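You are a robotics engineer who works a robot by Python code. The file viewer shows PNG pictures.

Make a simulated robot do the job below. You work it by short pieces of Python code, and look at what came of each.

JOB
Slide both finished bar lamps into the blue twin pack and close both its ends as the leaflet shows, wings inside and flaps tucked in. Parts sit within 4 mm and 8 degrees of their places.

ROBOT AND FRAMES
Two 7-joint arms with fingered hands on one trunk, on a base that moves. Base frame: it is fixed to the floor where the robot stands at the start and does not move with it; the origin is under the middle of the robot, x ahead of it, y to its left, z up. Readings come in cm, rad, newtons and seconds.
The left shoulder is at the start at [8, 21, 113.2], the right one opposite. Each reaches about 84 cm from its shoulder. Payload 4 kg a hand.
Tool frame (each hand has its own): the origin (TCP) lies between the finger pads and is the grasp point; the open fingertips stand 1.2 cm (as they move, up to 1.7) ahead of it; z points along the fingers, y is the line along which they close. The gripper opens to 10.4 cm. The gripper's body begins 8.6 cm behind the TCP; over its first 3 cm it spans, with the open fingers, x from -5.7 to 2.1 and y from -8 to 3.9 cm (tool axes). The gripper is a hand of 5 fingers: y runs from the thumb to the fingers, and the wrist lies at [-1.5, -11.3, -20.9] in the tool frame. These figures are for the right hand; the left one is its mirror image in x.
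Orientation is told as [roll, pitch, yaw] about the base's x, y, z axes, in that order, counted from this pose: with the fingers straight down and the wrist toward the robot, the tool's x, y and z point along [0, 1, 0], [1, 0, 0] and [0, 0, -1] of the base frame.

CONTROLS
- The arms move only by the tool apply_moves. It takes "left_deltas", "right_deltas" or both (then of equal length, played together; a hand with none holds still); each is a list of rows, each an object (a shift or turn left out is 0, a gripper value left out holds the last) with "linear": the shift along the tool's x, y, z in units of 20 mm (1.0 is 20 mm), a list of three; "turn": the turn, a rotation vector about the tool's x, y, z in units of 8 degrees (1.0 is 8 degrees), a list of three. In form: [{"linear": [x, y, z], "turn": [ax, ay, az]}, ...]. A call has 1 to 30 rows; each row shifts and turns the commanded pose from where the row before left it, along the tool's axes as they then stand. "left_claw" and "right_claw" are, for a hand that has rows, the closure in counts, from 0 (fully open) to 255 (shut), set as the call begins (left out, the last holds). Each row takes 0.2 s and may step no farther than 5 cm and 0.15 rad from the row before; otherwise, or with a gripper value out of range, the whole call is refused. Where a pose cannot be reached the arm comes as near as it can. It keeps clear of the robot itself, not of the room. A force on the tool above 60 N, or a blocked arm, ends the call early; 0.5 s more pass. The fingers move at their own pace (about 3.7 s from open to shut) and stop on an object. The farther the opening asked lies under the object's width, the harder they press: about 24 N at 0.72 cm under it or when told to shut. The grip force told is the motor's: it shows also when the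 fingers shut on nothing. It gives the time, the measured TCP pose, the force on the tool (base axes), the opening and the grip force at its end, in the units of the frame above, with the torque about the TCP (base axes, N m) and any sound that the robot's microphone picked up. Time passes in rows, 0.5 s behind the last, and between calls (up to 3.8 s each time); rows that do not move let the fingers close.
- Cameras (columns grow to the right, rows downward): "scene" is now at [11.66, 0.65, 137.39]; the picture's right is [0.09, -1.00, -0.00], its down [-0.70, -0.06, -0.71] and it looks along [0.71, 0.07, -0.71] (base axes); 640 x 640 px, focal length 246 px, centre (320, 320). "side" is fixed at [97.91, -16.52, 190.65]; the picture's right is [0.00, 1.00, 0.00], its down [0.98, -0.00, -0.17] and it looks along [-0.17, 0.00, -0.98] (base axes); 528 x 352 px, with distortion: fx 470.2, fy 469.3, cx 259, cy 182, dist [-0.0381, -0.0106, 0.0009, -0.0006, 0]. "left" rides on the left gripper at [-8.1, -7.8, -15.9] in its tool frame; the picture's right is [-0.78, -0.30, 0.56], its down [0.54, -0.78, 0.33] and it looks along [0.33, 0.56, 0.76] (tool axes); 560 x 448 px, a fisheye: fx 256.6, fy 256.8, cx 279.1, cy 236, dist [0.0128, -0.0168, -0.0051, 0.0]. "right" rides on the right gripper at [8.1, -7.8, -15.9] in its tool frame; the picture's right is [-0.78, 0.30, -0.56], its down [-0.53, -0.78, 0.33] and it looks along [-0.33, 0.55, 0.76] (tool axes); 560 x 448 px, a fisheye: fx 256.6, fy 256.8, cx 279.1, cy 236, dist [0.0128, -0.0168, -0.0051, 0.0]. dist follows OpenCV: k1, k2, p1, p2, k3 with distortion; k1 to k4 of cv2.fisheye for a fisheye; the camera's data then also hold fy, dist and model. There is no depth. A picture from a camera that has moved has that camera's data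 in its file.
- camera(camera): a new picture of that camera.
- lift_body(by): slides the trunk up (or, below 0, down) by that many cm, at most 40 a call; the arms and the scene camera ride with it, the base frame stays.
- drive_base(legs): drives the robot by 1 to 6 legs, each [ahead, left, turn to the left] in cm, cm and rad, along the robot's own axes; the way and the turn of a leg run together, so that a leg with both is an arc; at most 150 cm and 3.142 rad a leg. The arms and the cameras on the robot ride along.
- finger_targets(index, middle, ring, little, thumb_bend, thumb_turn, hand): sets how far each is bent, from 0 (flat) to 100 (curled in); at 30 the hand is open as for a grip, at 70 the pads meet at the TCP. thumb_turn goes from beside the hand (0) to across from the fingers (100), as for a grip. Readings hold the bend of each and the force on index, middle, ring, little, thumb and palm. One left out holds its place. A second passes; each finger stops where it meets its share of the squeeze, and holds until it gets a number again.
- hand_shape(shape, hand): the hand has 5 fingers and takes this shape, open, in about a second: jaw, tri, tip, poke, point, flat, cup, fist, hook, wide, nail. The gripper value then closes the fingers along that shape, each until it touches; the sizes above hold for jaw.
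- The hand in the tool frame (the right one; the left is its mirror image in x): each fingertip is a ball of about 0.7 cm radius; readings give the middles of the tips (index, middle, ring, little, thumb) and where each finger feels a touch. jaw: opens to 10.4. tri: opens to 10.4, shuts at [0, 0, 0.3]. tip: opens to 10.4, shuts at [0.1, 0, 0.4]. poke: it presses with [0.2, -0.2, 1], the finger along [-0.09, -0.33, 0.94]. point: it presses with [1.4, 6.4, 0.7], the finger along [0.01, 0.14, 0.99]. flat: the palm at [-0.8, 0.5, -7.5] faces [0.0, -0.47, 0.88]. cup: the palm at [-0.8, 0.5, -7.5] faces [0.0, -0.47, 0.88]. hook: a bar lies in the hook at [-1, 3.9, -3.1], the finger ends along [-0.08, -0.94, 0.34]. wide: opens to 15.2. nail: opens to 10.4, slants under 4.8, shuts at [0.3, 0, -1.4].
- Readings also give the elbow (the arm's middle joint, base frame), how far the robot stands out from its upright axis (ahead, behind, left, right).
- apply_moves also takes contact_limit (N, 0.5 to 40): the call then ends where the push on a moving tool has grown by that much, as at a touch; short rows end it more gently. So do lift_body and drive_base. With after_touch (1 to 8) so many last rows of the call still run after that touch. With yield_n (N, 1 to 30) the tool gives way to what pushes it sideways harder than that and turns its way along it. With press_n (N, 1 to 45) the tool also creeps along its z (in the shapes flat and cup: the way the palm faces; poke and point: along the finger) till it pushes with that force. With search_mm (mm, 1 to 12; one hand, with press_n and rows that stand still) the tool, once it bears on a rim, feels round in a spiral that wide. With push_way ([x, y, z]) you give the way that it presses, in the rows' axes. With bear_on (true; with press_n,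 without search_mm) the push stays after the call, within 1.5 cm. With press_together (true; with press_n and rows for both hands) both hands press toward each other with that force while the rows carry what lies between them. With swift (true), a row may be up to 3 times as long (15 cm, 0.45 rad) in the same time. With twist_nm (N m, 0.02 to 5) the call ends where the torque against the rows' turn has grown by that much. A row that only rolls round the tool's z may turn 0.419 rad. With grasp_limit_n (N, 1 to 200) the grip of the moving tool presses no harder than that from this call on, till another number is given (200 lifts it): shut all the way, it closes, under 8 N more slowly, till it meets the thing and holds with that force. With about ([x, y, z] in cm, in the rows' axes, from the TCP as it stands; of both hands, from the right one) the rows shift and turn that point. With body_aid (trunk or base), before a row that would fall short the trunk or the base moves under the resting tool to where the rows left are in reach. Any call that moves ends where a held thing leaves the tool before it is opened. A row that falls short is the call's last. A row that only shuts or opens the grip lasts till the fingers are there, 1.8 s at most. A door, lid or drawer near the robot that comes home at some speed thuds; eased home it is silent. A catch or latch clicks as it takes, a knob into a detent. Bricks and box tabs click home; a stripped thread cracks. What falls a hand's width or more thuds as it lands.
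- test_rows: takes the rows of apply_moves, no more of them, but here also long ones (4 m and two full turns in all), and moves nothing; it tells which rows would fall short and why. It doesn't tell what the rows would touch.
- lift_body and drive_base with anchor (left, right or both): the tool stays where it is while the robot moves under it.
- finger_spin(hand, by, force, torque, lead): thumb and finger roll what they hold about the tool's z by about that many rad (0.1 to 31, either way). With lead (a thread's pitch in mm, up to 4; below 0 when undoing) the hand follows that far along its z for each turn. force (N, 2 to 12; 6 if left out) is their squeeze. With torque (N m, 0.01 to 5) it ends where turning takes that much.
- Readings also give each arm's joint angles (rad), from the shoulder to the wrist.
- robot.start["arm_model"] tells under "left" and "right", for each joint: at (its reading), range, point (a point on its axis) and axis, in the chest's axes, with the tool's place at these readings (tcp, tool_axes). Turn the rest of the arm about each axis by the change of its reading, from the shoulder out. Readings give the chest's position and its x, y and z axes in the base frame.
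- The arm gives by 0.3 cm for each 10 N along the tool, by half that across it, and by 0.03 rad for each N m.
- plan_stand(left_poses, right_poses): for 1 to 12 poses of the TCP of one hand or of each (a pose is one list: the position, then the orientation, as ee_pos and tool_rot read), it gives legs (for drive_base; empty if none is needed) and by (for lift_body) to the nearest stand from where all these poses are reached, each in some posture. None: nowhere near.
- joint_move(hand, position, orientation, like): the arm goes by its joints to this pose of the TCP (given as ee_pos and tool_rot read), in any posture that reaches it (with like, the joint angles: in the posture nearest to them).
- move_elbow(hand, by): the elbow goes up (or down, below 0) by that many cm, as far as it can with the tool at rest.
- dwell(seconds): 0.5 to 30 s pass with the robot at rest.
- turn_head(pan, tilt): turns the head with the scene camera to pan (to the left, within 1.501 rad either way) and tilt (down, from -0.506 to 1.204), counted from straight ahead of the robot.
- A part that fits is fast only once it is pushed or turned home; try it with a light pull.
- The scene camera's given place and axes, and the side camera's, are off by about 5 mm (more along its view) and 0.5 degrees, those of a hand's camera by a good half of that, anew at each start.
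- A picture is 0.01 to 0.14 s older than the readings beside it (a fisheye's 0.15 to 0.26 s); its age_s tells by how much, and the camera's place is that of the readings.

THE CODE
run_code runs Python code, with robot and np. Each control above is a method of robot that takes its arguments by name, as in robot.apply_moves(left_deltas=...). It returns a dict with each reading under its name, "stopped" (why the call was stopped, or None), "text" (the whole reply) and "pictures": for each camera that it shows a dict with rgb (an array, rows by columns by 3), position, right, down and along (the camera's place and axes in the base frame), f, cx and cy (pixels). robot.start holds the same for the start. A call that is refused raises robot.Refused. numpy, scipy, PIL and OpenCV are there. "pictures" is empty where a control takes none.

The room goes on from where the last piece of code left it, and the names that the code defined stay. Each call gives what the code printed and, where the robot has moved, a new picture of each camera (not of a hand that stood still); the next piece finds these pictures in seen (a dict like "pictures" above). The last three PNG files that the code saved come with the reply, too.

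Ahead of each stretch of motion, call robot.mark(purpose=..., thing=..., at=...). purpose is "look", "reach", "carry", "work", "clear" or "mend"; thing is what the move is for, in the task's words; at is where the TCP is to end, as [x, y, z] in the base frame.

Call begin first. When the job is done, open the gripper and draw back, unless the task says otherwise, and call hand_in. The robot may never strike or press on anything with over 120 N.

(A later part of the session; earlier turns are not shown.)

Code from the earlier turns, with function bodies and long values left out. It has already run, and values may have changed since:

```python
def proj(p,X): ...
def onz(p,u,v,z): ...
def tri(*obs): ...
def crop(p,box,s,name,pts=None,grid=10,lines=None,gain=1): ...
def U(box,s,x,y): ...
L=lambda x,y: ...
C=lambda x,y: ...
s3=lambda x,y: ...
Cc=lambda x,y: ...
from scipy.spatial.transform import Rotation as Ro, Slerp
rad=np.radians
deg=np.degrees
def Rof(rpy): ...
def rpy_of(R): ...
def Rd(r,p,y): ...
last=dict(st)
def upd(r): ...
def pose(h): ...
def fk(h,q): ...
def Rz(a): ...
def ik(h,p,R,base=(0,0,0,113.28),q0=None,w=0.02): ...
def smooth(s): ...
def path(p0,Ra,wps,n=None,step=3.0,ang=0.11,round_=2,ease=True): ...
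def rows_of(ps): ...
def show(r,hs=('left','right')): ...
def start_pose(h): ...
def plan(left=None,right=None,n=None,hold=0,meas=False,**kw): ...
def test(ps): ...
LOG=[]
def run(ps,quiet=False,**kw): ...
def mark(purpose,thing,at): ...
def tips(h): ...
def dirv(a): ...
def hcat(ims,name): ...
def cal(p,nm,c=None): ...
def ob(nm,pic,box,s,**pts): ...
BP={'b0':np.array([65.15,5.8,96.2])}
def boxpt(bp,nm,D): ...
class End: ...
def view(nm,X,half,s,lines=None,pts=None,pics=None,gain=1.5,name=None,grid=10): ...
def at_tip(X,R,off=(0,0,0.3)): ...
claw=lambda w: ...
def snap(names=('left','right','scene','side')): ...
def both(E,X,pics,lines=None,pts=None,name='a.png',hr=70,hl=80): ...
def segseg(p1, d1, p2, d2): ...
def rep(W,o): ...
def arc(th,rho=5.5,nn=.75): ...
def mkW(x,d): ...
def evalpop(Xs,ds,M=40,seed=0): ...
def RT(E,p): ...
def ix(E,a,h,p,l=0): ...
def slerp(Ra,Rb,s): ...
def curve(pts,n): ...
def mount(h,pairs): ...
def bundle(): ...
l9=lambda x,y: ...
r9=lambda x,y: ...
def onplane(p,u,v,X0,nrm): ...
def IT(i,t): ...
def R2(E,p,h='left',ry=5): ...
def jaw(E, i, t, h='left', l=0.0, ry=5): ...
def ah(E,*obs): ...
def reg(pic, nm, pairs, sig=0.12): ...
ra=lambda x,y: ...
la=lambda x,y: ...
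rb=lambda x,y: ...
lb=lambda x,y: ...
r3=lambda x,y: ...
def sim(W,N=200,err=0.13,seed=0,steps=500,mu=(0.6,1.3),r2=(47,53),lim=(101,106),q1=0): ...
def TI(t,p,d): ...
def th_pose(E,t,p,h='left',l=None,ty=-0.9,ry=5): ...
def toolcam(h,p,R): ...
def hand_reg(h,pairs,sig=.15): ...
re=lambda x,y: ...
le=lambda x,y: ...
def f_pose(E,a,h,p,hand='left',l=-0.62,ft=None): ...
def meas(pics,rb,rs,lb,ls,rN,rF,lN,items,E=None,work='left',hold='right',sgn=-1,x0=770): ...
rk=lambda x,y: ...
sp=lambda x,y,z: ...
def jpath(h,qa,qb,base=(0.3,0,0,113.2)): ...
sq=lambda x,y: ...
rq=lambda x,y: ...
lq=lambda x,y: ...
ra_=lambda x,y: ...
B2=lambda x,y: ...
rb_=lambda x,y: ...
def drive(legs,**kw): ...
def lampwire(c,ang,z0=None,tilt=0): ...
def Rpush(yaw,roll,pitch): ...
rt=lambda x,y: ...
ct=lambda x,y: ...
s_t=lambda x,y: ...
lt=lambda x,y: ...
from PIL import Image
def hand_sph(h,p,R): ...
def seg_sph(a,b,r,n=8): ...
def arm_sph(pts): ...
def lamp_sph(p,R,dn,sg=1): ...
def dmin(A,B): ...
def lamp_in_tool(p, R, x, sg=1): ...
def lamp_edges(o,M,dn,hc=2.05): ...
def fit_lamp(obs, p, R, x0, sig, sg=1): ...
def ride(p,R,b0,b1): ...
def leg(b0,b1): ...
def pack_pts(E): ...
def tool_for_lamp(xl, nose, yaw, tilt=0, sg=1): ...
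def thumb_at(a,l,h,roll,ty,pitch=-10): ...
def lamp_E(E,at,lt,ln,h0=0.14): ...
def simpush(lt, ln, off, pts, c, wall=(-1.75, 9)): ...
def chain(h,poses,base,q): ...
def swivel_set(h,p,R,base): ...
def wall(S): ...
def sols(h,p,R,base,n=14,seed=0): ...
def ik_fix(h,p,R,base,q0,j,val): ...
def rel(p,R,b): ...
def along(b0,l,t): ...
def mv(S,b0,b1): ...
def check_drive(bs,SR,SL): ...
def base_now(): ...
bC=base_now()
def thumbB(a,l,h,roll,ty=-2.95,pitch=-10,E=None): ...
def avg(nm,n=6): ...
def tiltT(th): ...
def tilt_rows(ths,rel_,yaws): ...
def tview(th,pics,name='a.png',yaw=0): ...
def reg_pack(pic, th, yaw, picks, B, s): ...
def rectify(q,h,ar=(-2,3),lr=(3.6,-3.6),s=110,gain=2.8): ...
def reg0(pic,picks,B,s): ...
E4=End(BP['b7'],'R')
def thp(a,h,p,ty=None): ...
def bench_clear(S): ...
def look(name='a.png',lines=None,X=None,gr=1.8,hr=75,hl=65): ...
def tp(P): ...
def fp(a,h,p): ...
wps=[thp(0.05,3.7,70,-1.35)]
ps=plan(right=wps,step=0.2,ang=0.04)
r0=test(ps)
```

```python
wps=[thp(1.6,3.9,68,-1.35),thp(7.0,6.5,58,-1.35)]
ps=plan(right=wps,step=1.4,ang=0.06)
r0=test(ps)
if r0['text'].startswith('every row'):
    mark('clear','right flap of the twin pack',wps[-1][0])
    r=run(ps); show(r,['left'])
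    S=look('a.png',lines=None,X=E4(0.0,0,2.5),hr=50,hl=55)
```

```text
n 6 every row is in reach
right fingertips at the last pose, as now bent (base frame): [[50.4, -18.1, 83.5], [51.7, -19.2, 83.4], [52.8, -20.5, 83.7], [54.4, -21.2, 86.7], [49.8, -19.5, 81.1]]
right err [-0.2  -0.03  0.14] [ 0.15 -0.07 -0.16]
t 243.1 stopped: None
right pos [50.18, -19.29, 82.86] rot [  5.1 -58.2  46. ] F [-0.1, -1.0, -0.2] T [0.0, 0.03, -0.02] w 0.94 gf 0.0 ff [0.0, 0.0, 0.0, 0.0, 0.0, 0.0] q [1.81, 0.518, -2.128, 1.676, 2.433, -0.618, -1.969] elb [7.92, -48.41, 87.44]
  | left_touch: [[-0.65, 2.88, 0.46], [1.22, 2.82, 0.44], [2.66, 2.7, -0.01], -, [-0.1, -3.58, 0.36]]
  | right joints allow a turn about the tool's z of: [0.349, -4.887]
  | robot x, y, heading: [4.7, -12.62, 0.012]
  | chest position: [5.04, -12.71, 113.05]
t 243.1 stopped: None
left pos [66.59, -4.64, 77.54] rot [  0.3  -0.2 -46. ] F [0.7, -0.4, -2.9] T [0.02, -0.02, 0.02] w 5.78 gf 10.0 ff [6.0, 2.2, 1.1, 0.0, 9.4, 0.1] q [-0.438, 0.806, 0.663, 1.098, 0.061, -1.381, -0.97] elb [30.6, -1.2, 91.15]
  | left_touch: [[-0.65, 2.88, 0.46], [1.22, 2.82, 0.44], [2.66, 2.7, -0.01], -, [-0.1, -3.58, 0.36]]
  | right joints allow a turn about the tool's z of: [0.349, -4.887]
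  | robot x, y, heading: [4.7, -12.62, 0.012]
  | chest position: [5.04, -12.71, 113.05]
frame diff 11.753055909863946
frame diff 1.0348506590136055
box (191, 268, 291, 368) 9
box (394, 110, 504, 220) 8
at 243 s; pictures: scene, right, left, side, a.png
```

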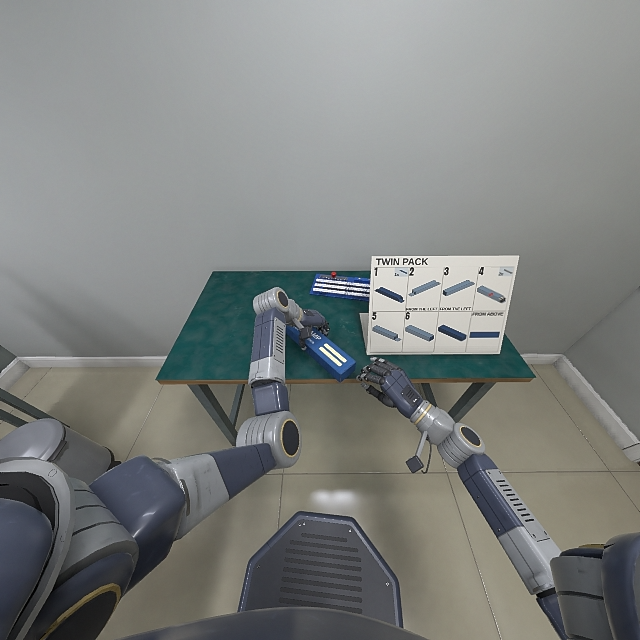

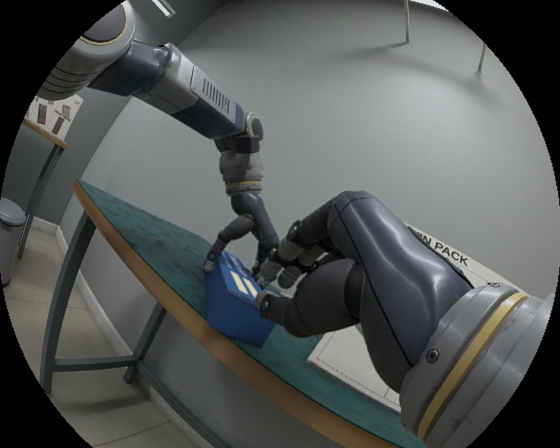

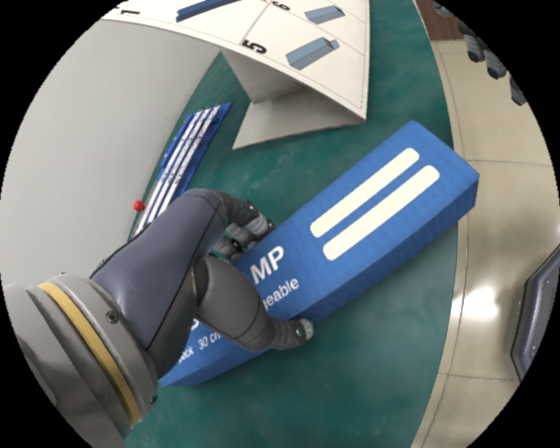

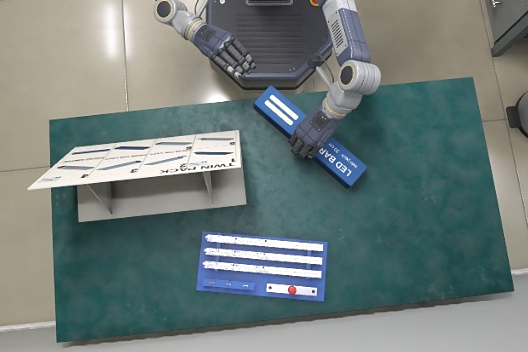

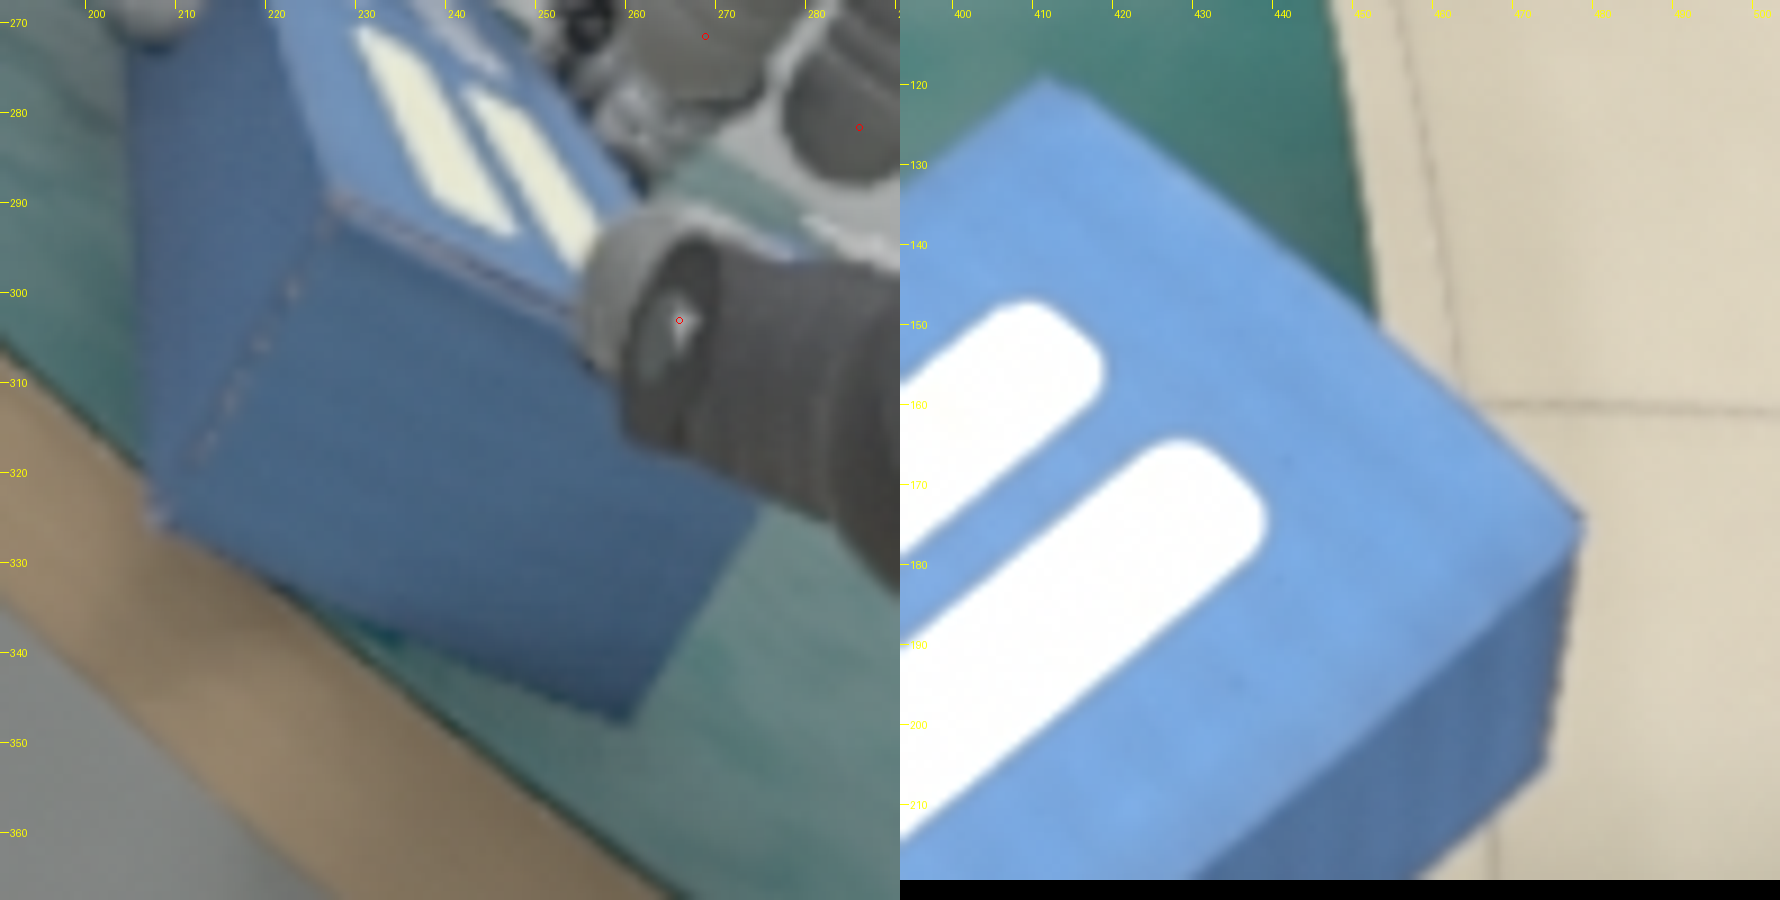

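```python
print(BP.keys()); print(BP['b7']); print({k:BP[k] for k in list(BP)[:1]})
print({k:robot.start[k] for k in ['left_ee_pos','left_tool_rot','right_ee_pos','right_tool_rot','left_joint angles','right_joint angles']})
sd=avg('side',6); sc=avg('scene',6)
EL=End(BP['b7'],'L')
ims=[crop(cal(sd,'side'),(240,75,380,200),7,None,lines=E4.wire(90,90,90,90)+EL.wire(90,90,90,90)),crop(sd,(325,150,380,200),16,None)]
hcat(ims,'a.png')
```

```text
dict_keys(['b0', 'b1', 'b2', 'b3', 'b4', 'b5', 'b6', 'b7'])
[66.49 -3.99 46.25]
{'b0': array([65.08,  5.77, 96.39])}
{'left_ee_pos': [53.68, 25.17, 97.49], 'left_tool_rot': [-0.001, 0.002, 0.001], 'right_ee_pos': [38.23, -42.56, 101.1], 'right_tool_rot': [0.001, -0.001, 0.002], 'left_joint angles': [0.176, 0.836, -0.012, 1.772, 0.117, -1.963, -0.084], 'right_joint angles': [1.555, 1.145, -0.798, 1.93, 1.272, -1.759, 0.061]}
frame diff 0.8199268968089991
frame diff 0.8105411783854166
at 243 s; pictures: a.png
```

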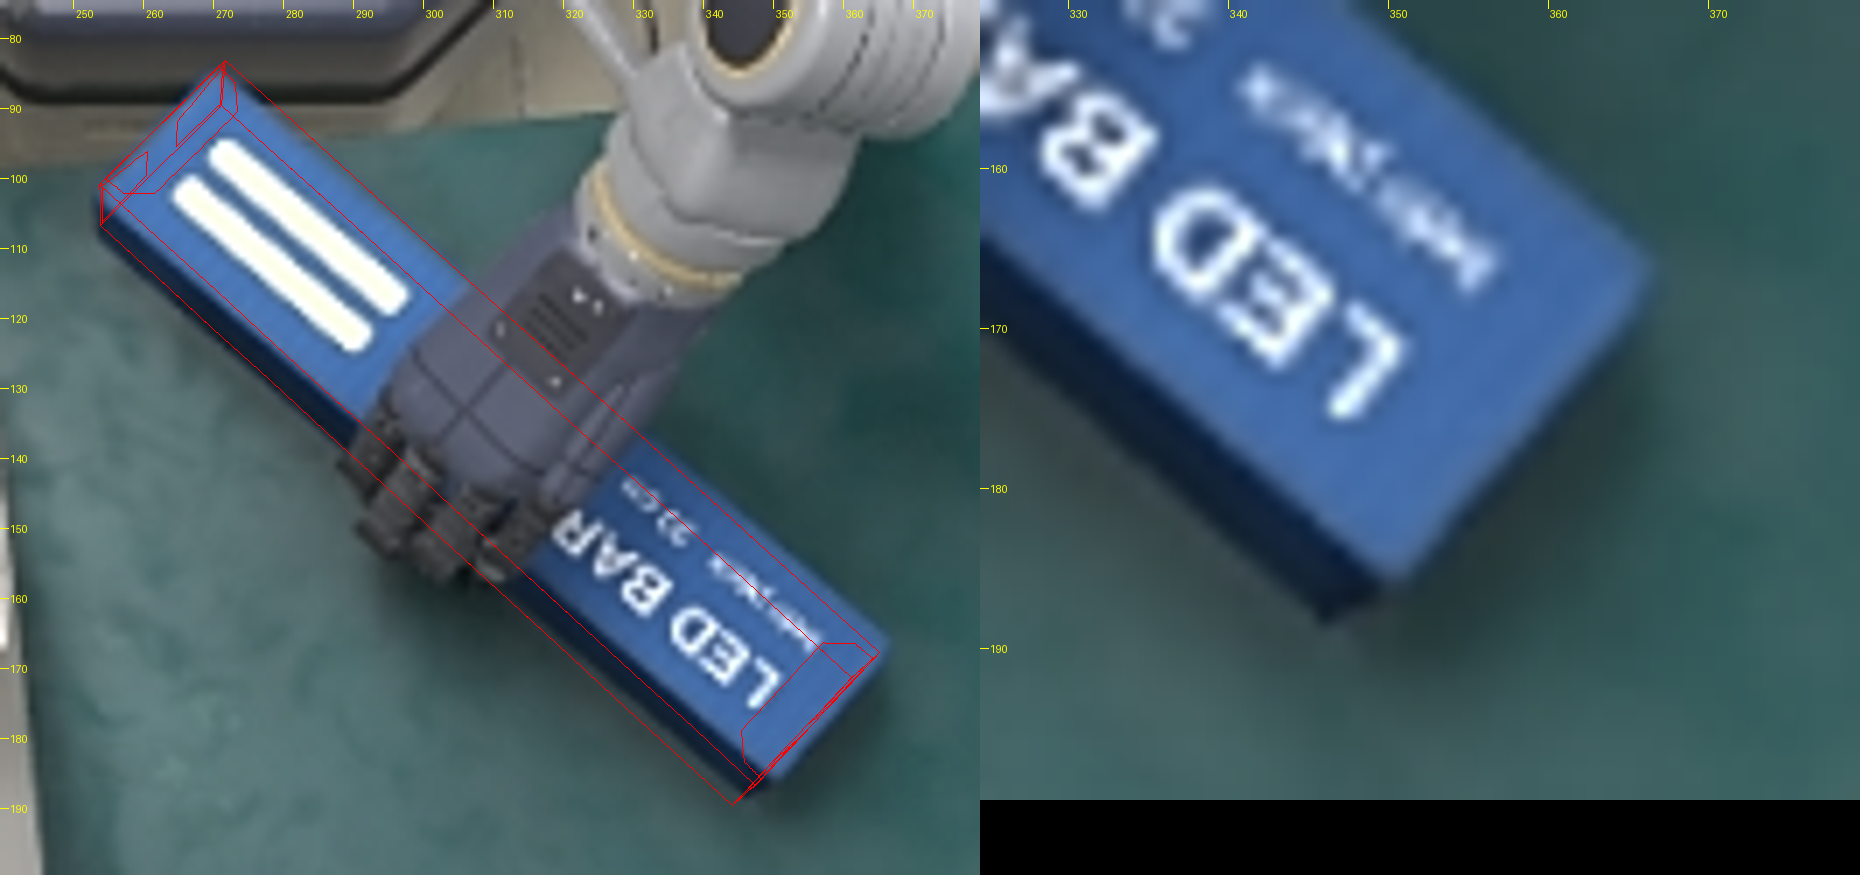

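```python
pl,Rl=start_pose('left'); print(pl,deg(last['left_tool_rot']))
c0=np.array([66.5,-3.75]); u0=47.7; c1=np.array([65.1,5.8]); u1=96.4
def lp(s,z):
    du=(u1-u0)*s; c=c0+(c1-c0)*s; M=Ro.from_euler('z',rad(du)).as_matrix()
    p=np.r_[c,0]+M@np.r_[pl[:2]-c0,0]; p[2]=z
    return (p,M@Rl)
wl=[lp(0.04,78.6),lp(0.3,79.1),lp(0.7,79.1),lp(0.97,78.5),lp(1,77.45)]
wr=[(np.array([45.0,-26.0,88.0]),Rd(3,-42,34)),(np.array([42.0,-38.0,95.0]),Rd(0,-15,12))]
ps=plan(left=wl,right=wr,n=16,step=1.0,ang=0.08)
r0=test(ps)
for P in ps['left']: print(P[0].round(2),deg(Ro.from_matrix(P[1]@Rl.T).as_rotvec()).round(1))
for h in ('left','right'):
    out=chain(h,ps[h],bC,np.array(last[h+'_joint angles']))
    for q,e,pts in out[::3]: print(h,np.round(q,2),np.round(e,3),np.round(pts[3],1))
```

```text
[66.53 -4.68 77.54] [  0.34  -0.23 -45.95]
n 16 right hand would fall short: row 12, 13, 14, 15, 16 (row 12: the arm would meet the robot's body; short by 0.8 cm and 0.035 rad; another posture of the arm reaches the last pose; with body_aid the robot looks for a place from which the rows are in reach)
left fingertips at the last pose, as now bent (base frame): [[69.3, 4.8, 77.2], [69.2, 6.5, 77.2], [69.0, 8.2, 77.6], [68.9, 9.6, 78.8], [61.8, 4.9, 77.2]]
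right fingertips at the last pose, as now bent (base frame): [[42.9, -37.1, 94.8], [43.3, -38.8, 94.9], [43.6, -40.5, 95.4], [46.4, -41.4, 97.3], [40.8, -38.2, 94.4]]
[66.53 -4.68 77.54] [ 0.  0. -0.]
[66.52 -4.47 78.03] [0.  0.  0.9]
[66.49 -4.14 78.43] [0.  0.  1.9]
[66.46 -3.62 78.7 ] [0.  0.  5.1]
[66.42 -2.95 78.86] [0.  0.  8.6]
[66.37 -2.21 78.98] [ 0.   0.  12.3]
[66.32 -1.42 79.06] [ 0.   0.  16.3]
[66.26 -0.6  79.09] [ 0.   0.  20.4]
[66.2   0.24 79.1 ] [ 0.   0.  24.5]
[66.14  1.07 79.09] [ 0.   0.  28.7]
[66.08  1.9  79.05] [ 0.   0.  32.7]
[66.02  2.71 78.95] [ 0.   0.  36.7]
[65.96  3.47 78.81] [ 0.   0.  40.5]
[65.9   4.17 78.63] [ 0.  0. 44.]
[65.86  4.7  78.35] [ 0.   0.  47.1]
[65.83  5.02 77.94] [ 0.  0. 48.]
[65.82  5.21 77.45] [ 0.   0.  48.7]
Traceback (most recent call last):
  File "code180", line 13, in <module>
    out=chain(h,ps[h],bC,np.array(last[h+'_joint angles']))
  File "code105", line 7, in chain
    q,e,pts=ik(h,p,R,base,q); out.append((q,e,pts))
            ~~^^^^^^^^^^^^^^
  File "code6", line 27, in ik
    Rb=Rz(base[2]); c=np.array([base[0],base[1],base[3]])+Rb@np.array([.4,-.1,0])
                                                ~~~~^^^
IndexError: index 3 is out of bounds for axis 0 with size 3
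at 243 s; pictures: scene, side
```

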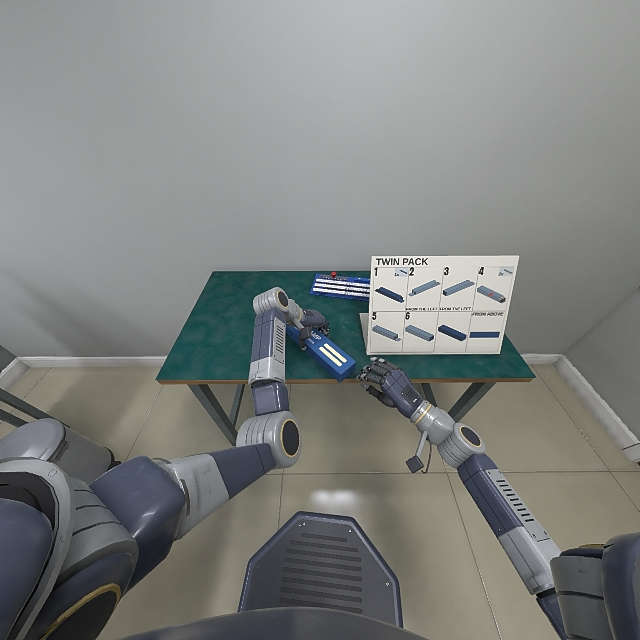

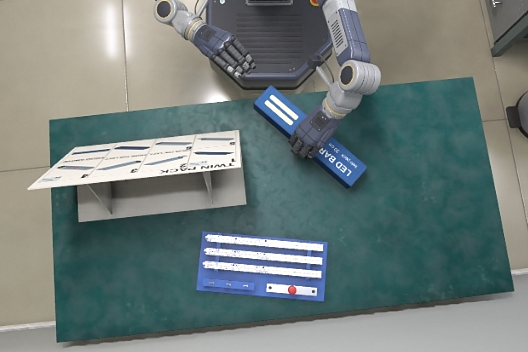

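```python
wr=[(np.array([46.0,-31.0,91.0]),Rd(0,-55,42))]
ps=plan(left=wl,right=wr,n=16,step=1.0,ang=0.08)
r0=test(ps)
b4=np.r_[bC[:3],113.05]
for h in ('left','right'):
    out=chain(h,ps[h],b4,np.array(last[h+'_joint angles']))
    for q,e,pts in out[::4]: print(h,np.round(q,2),np.round(e,3),np.round(pts[3],1))
```

```text
n 16 right hand would fall short: row 11, 12, 13, 15 (row 11: joint 1, 5 at its end (1 is at the shoulder); short by 1.1 cm and 0.017 rad; another posture of the arm reaches the last pose; with body_aid the robot looks for a place from which the rows are in reach)
left fingertips at the last pose, as now bent (base frame): [[69.3, 4.8, 77.2], [69.2, 6.5, 77.2], [69.0, 8.2, 77.6], [68.9, 9.6, 78.8], [61.8, 4.9, 77.2]]
right fingertips at the last pose, as now bent (base frame): [[46.3, -29.8, 91.7], [47.3, -31.1, 91.7], [48.3, -32.6, 92.0], [49.8, -33.2, 95.1], [45.5, -31.3, 89.8]]
left [-0.43  0.81  0.66  1.08  0.06 -1.37 -0.97] 0.0 [31.1 -1.1 91.3]
left [-0.46  0.79  0.68  1.18 -0.   -1.37 -0.84] 0.0 [30.3 -1.4 90.9]
left [-0.5   0.74  0.72  1.29 -0.12 -1.32 -0.6 ] 0.0 [28.9 -1.7 89.9]
left [-0.54  0.7   0.76  1.35 -0.27 -1.26 -0.35] 0.0 [27.8 -1.9 89.3]
left [-0.55  0.68  0.78  1.35 -0.34 -1.2  -0.21] 0.0 [27.1 -1.9 88.8]
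right [ 1.79  0.52 -2.11  1.66  2.43 -0.62 -1.96] 0.0 [  8.3 -48.6  87.5]
right [ 1.86  0.6  -2.14  1.75  2.45 -0.6  -1.93] 0.0 [  6.6 -50.2  88.9]
right [ 1.87  0.8  -2.17  1.86  2.7  -0.52 -2.05] 0.0 [  5.3 -54.5  93. ]
right [ 1.87  0.98 -2.14  1.94  2.86 -0.5  -2.09] 0.668 [  4.3 -57.6  97.3]
right [ 1.87  1.09 -2.07  1.97  2.86 -0.51 -1.99] 1.777 [  3.9 -59.  100. ]
at 243 s; pictures: scene, side
```

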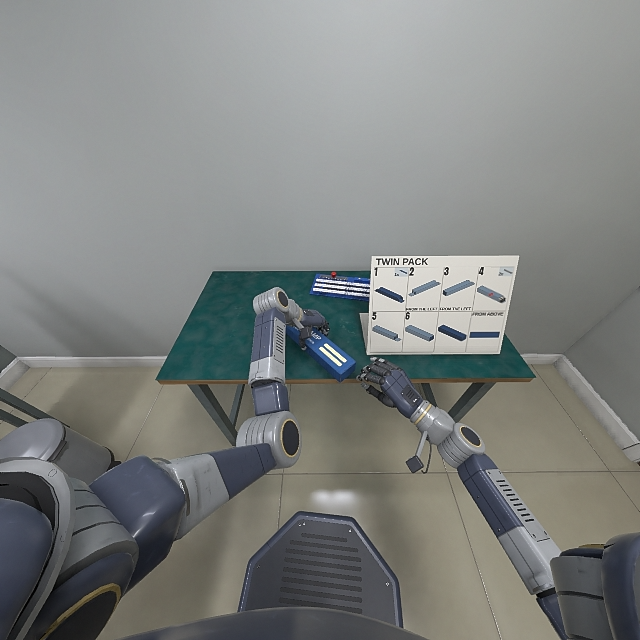

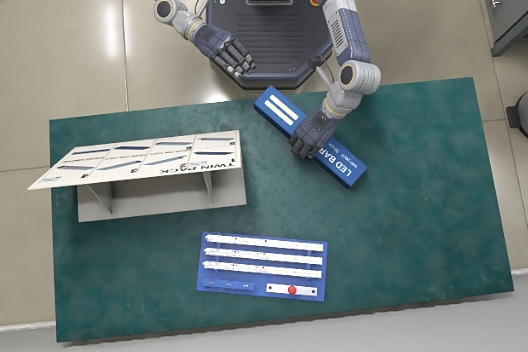

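```python
wr=[(np.array([49.0,-24.0,88.0]),Rd(3,-45,50))]
ps=plan(left=wl,right=wr,n=16,step=1.0,ang=0.08)
r0=test(ps)
if r0['text'].startswith('every row'):
    mark('carry','blue twin pack',wl[-1][0])
    r=run(ps,right_claw=30)
    EF=End(np.array([65.1,5.8,96.4]),'R'); EFL=End(np.array([65.1,5.8,96.4]),'L')
    sd=avg('side',3)
    crop(cal(sd,'side'),(265,85,425,170),8,'a.png',lines=EF.wire(90,90,90,90)+EFL.wire(90,90,90,90))
```

```text
n 16 every row is in reach
left fingertips at the last pose, as now bent (base frame): [[69.3, 4.8, 77.2], [69.2, 6.5, 77.2], [69.0, 8.2, 77.6], [68.9, 9.6, 78.8], [61.8, 4.9, 77.2]]
right fingertips at the last pose, as now bent (base frame): [[49.1, -22.7, 88.5], [50.4, -23.8, 88.5], [51.6, -25.0, 88.8], [53.6, -25.0, 91.7], [48.4, -24.5, 86.9]]
left err [0.06 0.04 0.19] [ 0.25 -0.39 -0.05]
right err [-0.22 -0.03  0.05] [-0.03 -0.1   0.1 ]
t 246.7 stopped: None
left pos [65.88, 5.25, 77.64] rot [ 0.2 -0.4  2.8] F [0.6, 1.1, -0.4] T [0.0, 0.01, -0.05] w 5.87 gf 10.2 ff [5.9, 2.5, 1.7, 0.1, 9.2, 0.1] q [-0.557, 0.672, 0.78, 1.361, -0.34, -1.203, -0.211] elb [26.68, -1.69, 88.7]
right pos [48.78, -24.03, 88.05] rot [  2.9 -45.   50.2] F [0.1, -0.3, -0.3] T [0.01, -0.01, 0.0] w 9.06 gf 0.1 ff [0.0, 0.0, 0.0, 0.1, 0.1, 0.0] q [1.602, 0.995, -1.991, 1.932, 2.402, -0.398, -1.543] elb [10.68, -59.14, 97.65]
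  | left_touch: [[-0.63, 2.87, 0.44], [1.1, 2.83, 0.42], [2.71, 2.82, 0.05], -, [0.05, -3.61, 0.29]]
  | left joints allow a turn about the tool's z of: [1.92, -1.92]
  | right joints allow a turn about the tool's z of: [1.047, -3.665]
  | robot x, y, heading: [4.7, -12.62, 0.012]
  | chest position: [5.01, -12.73, 113.06]
frame diff 0.8177585514233241
at 247 s; pictures: scene, right, left, side, a.png
```

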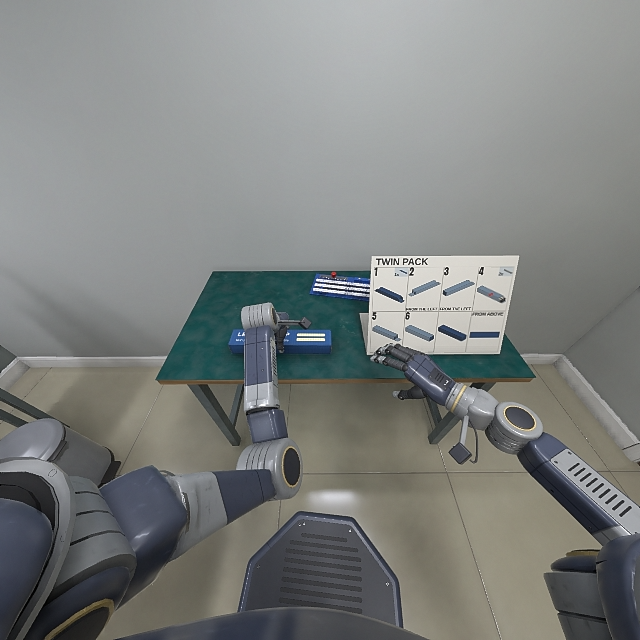

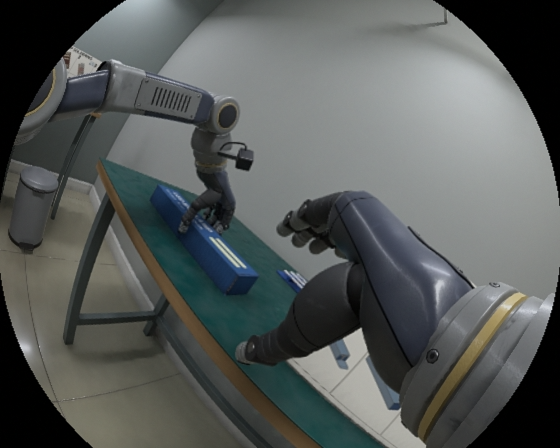

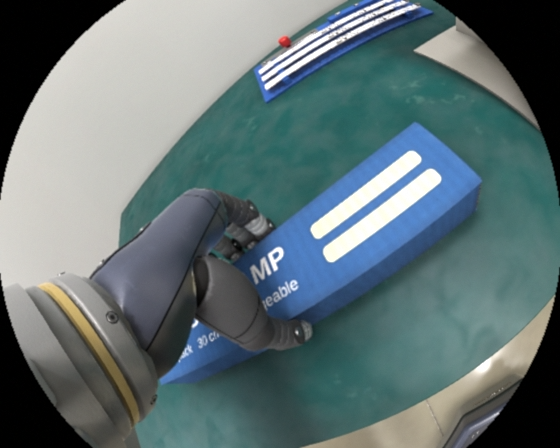

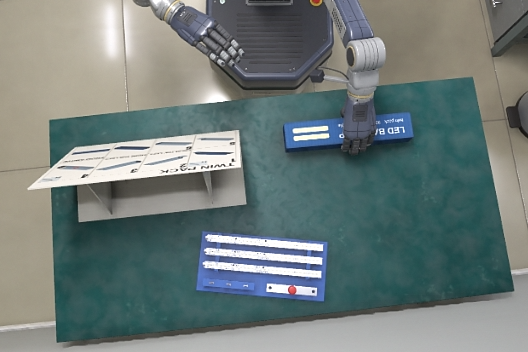

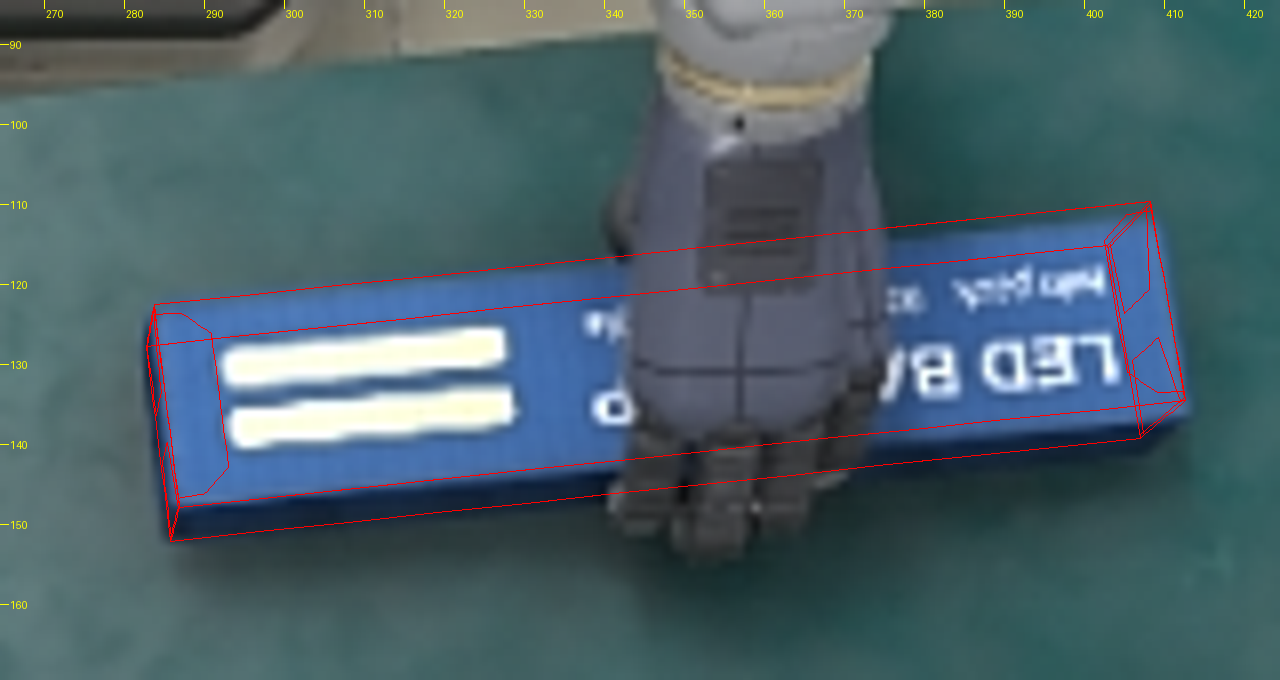

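```python
pl,Rl=start_pose('left')
wl2=[(pl+[0,0,6.0],Rl),(np.array([63.5,9.0,88.0]),Rl),(np.array([54.0,27.0,93.0]),Rd(0,0,0))]
ps=plan(left=wl2,step=2.6,ang=0.08)
ps['left']=[ps['left'][0]]*5+ps['left']
for P in ps['left']: print(P[0].round(1))
r0=test(ps)
if r0['text'].startswith('every row'):
    mark('clear','blue twin pack',wl2[-1][0])
    r=run(ps,left_claw=20)
```

```text
[65.8  5.2 77.4]
[65.8  5.2 77.4]
[65.8  5.2 77.4]
[65.8  5.2 77.4]
[65.8  5.2 77.4]
[65.8  5.2 77.4]
[65.8  5.2 79.1]
[65.8  5.3 80.9]
[65.6  5.6 82.7]
[65.1  6.5 84.6]
[64.3  7.8 86.3]
[63.3  9.5 87.7]
[62.1 11.6 88.6]
[61.  13.8 89.3]
[59.8 16.1 90. ]
[58.6 18.3 90.6]
[57.5 20.3 91.2]
[56.5 22.3 91.7]
[55.6 24.  92.2]
[54.7 25.6 92.6]
[54. 27. 93.]
n 20 every row is in reach
left fingertips at the last pose, as now bent (base frame): [[57.3, 26.4, 92.6], [57.3, 28.1, 92.6], [57.2, 29.8, 93.0], [57.2, 31.2, 94.2], [49.8, 27.0, 92.7]]
left err [-0.09  0.07 -0.05] [ 0.17 -0.17  0.23]
t 252.1 stopped: None
left pos [53.91, 27.07, 92.95] rot [ 0.2 -0.2  0.2] F [-0.4, 0.1, 0.0] T [-0.03, 0.01, -0.01] w 9.56 gf 0.0 ff [0.0, 0.0, 0.0, 0.1, 0.0, 0.0] q [-0.007, 0.923, 0.813, 1.731, -0.209, -1.915, -0.871] elb [35.39, 7.25, 93.75]
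  | left joints allow a turn about the tool's z of: [2.269, -3.491]
  | robot x, y, heading: [4.7, -12.62, 0.012]
  | chest position: [5.01, -12.66, 113.17]
at 252 s; pictures: scene, left, side
```

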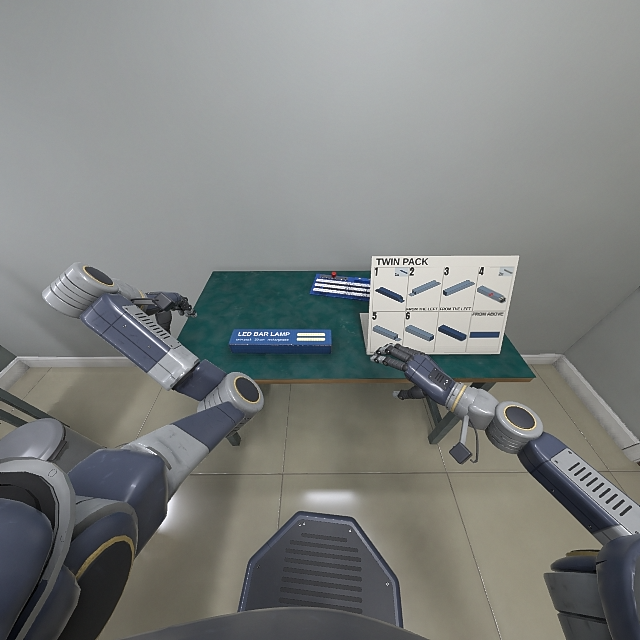

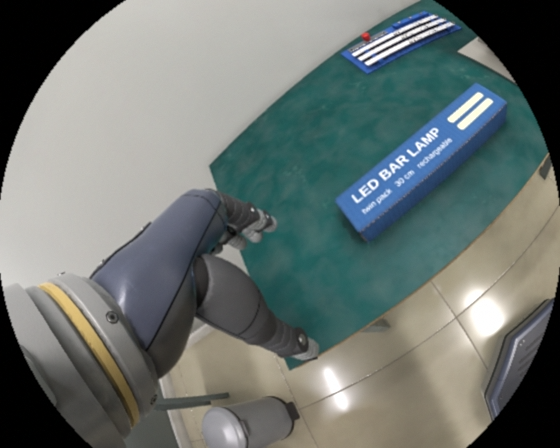

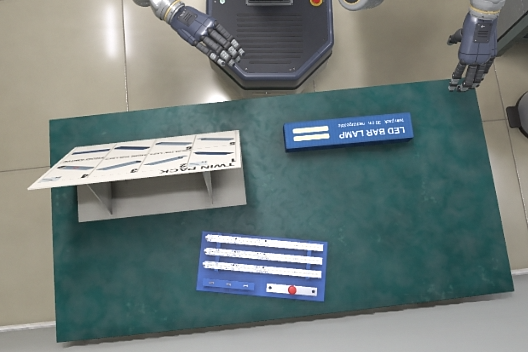

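```python
lf=avg('left',6); rt=avg('right',6); sd=avg('side',6)
hcat([crop(lf,(325,180,395,250),10,None,gain=1.5),crop(lf,(455,75,525,145),10,None,gain=1.5),crop(rt,(205,245,265,305),11,None,gain=1.8)],'a.png')
s0=robot.start['pictures']['side']
hcat([crop(s0,(0,50,528,352),1.8,None,grid=0),crop(sd,(0,50,528,352),1.8,None,grid=0)],'b.png')
crop(avg('scene',6),(360,250,525,360),9,'c.png',grid=0)
```

```text
frame diff 10.445137117346938
frame diff 4.72026599702381
frame diff 0.8182176882460973
frame diff 0.8098681640625
at 252 s; pictures: b.png, c.png
```

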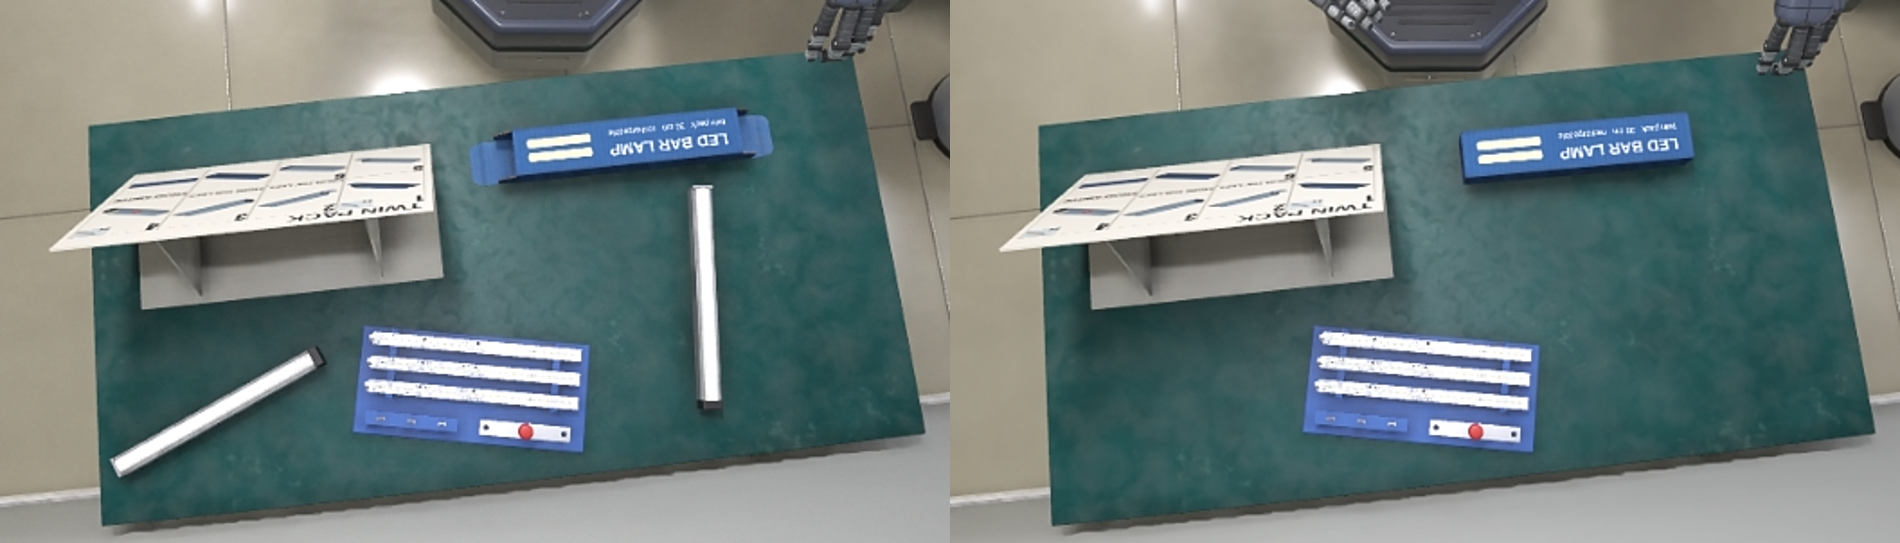

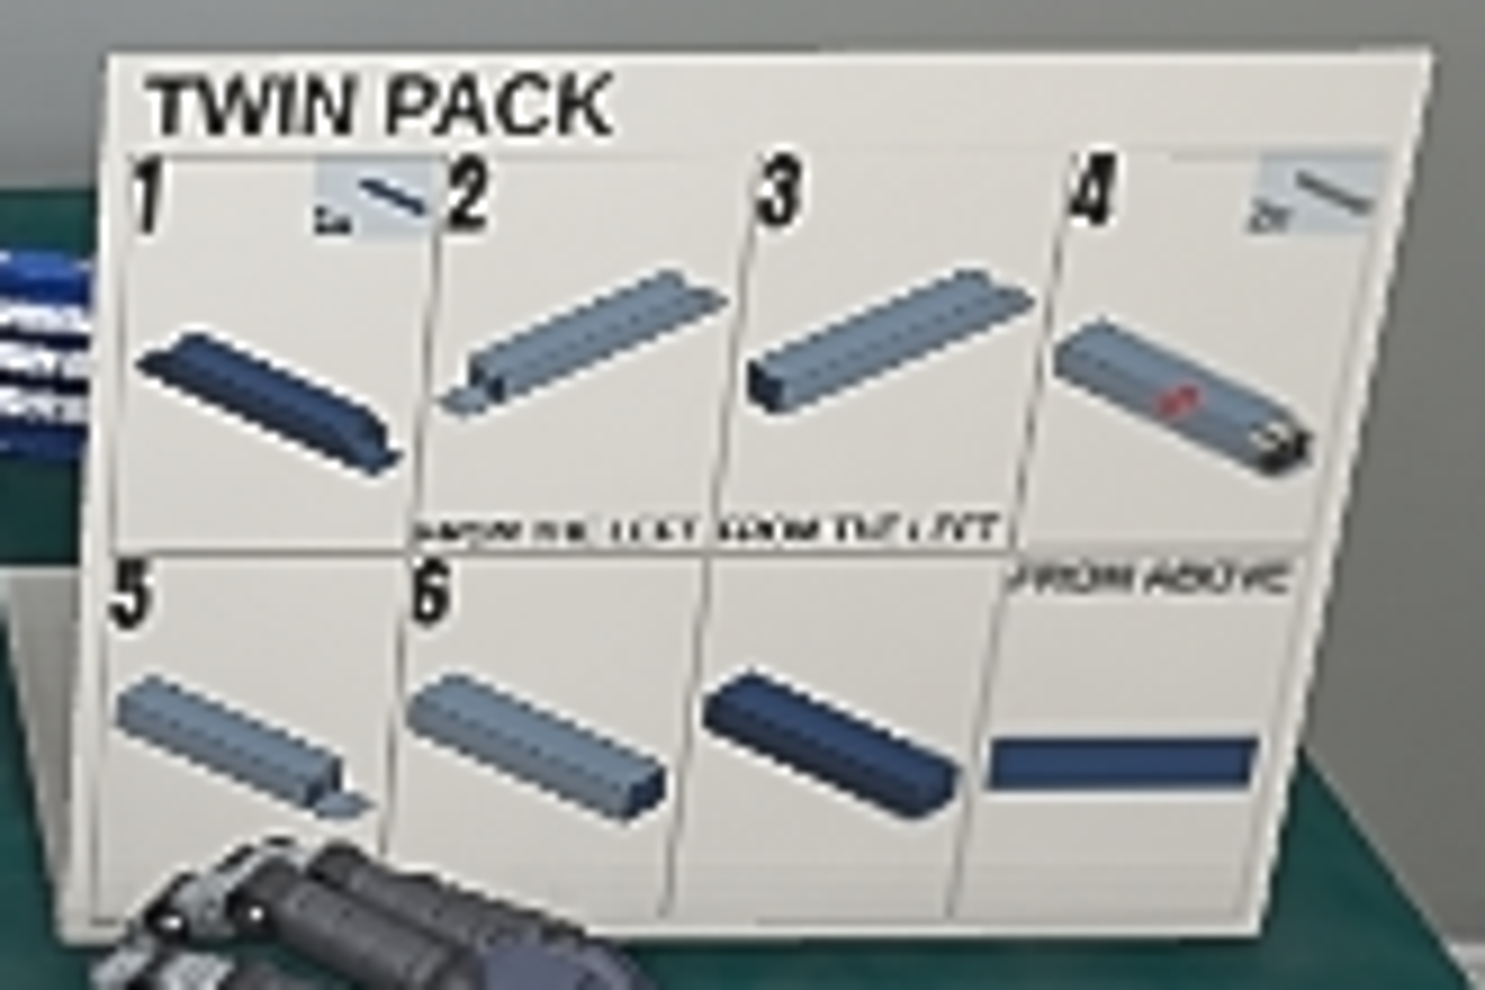

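```python
hcat([crop(lf,(325,185,385,245),10,None,gain=1.5),crop(lf,(460,78,520,138),10,None,gain=1.5),crop(rt,(210,250,265,305),11,None,gain=1.8)],'d.png')
```

```text
at 252 s; pictures: d.png
```

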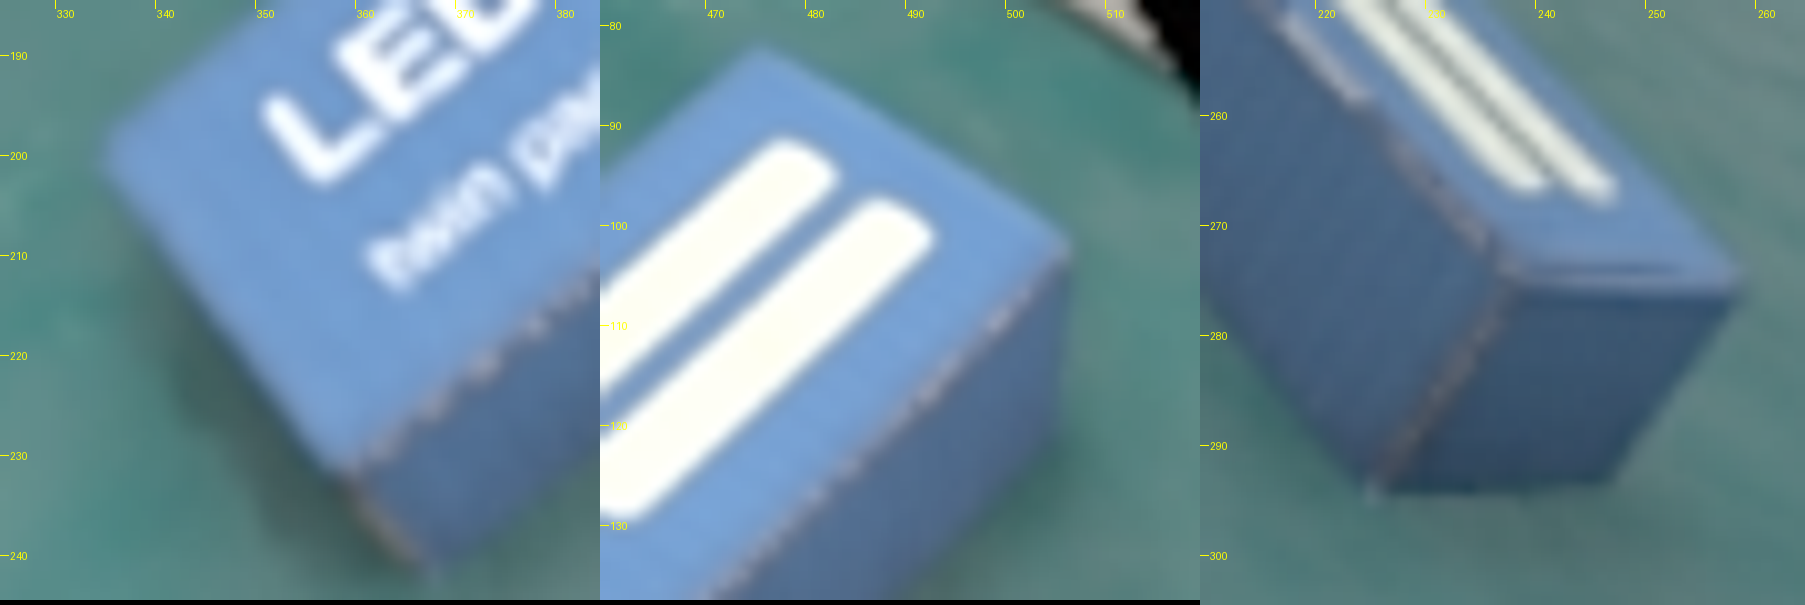

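```python
import cv2
def rect(p,E,a0,a1,h=4.44,l0=-4.2,l1=4.2,s=40):
    A,L=np.meshgrid(np.arange(a0,a1,1/s),np.arange(l0,l1,1/s))
    X=E(0,0,h)[None]+A.reshape(-1,1)*np.array(E(1,0,0)-E(0,0,0))[None]+L.reshape(-1,1)*np.array(E(0,1,0)-E(0,0,0))[None]
    uv=proj(p,X).astype(np.float32)
    return cv2.remap(p['rgb'].astype(np.float32),uv[:,0].reshape(A.shape),uv[:,1].reshape(A.shape),cv2.INTER_CUBIC),A[0],L[:,0]
def edges(p,E,tag):
    im,A,L=rect(p,E,-34,2.5)
    out=[]
    for l in (-1.0,1.0):
        pr=im[np.abs(L-l)<0.15].mean(0); b=pr[:,2]-pr[:,1]; w=pr[:,0]
        def cross(v,lo,hi):
            m=(A>lo)&(A<hi); x=A[m]; y=v[m]; t=(y[:6].mean()+y[-6:].mean())/2; i=np.where(np.diff(np.sign(y-t)))[0]; return round(float(x[i[len(i)//2]]),2) if len(i) else None
        out.append((cross(b,-32.8,-30.5),cross(w,-3.3,-1.2),cross(b,-1.0,1.6)))
    print(tag,'(left end, bar end, right end)',out); return im
EN=End(np.array([65.3,5.8,95.8]),'R')
i1=edges(cal(lf,'left'),EN,'left cam now'); i2=edges(cal(sd,'side'),EN,'side now')
i3=edges(cal(S['left'],'left'),End(np.array([66.5,-3.75,47.7]),'R'),'left cam just after the push')
Image.fromarray(np.clip(np.concatenate([i1,i2,i3],0),0,255).astype(np.uint8)).save('e.png')
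cr=cal(rt,'right')
hcat([crop(cr,(210,250,265,305),11,None,gain=1.8,lines=EN.wire(90,90,f,90)) for f in (90,86,82)],'f.png')
```

```text
left cam now (left end, bar end, right end) [(-31.73, -1.8, -0.0), (-31.75, -1.78, 0.02)]
side now (left end, bar end, right end) [(-31.53, -1.85, 0.27), (-31.55, -1.88, 0.22)]
left cam just after the push (left end, bar end, right end) [(-31.45, -1.98, -0.05), (-31.98, -1.98, -0.08)]
at 252 s; pictures: e.png, f.png
```

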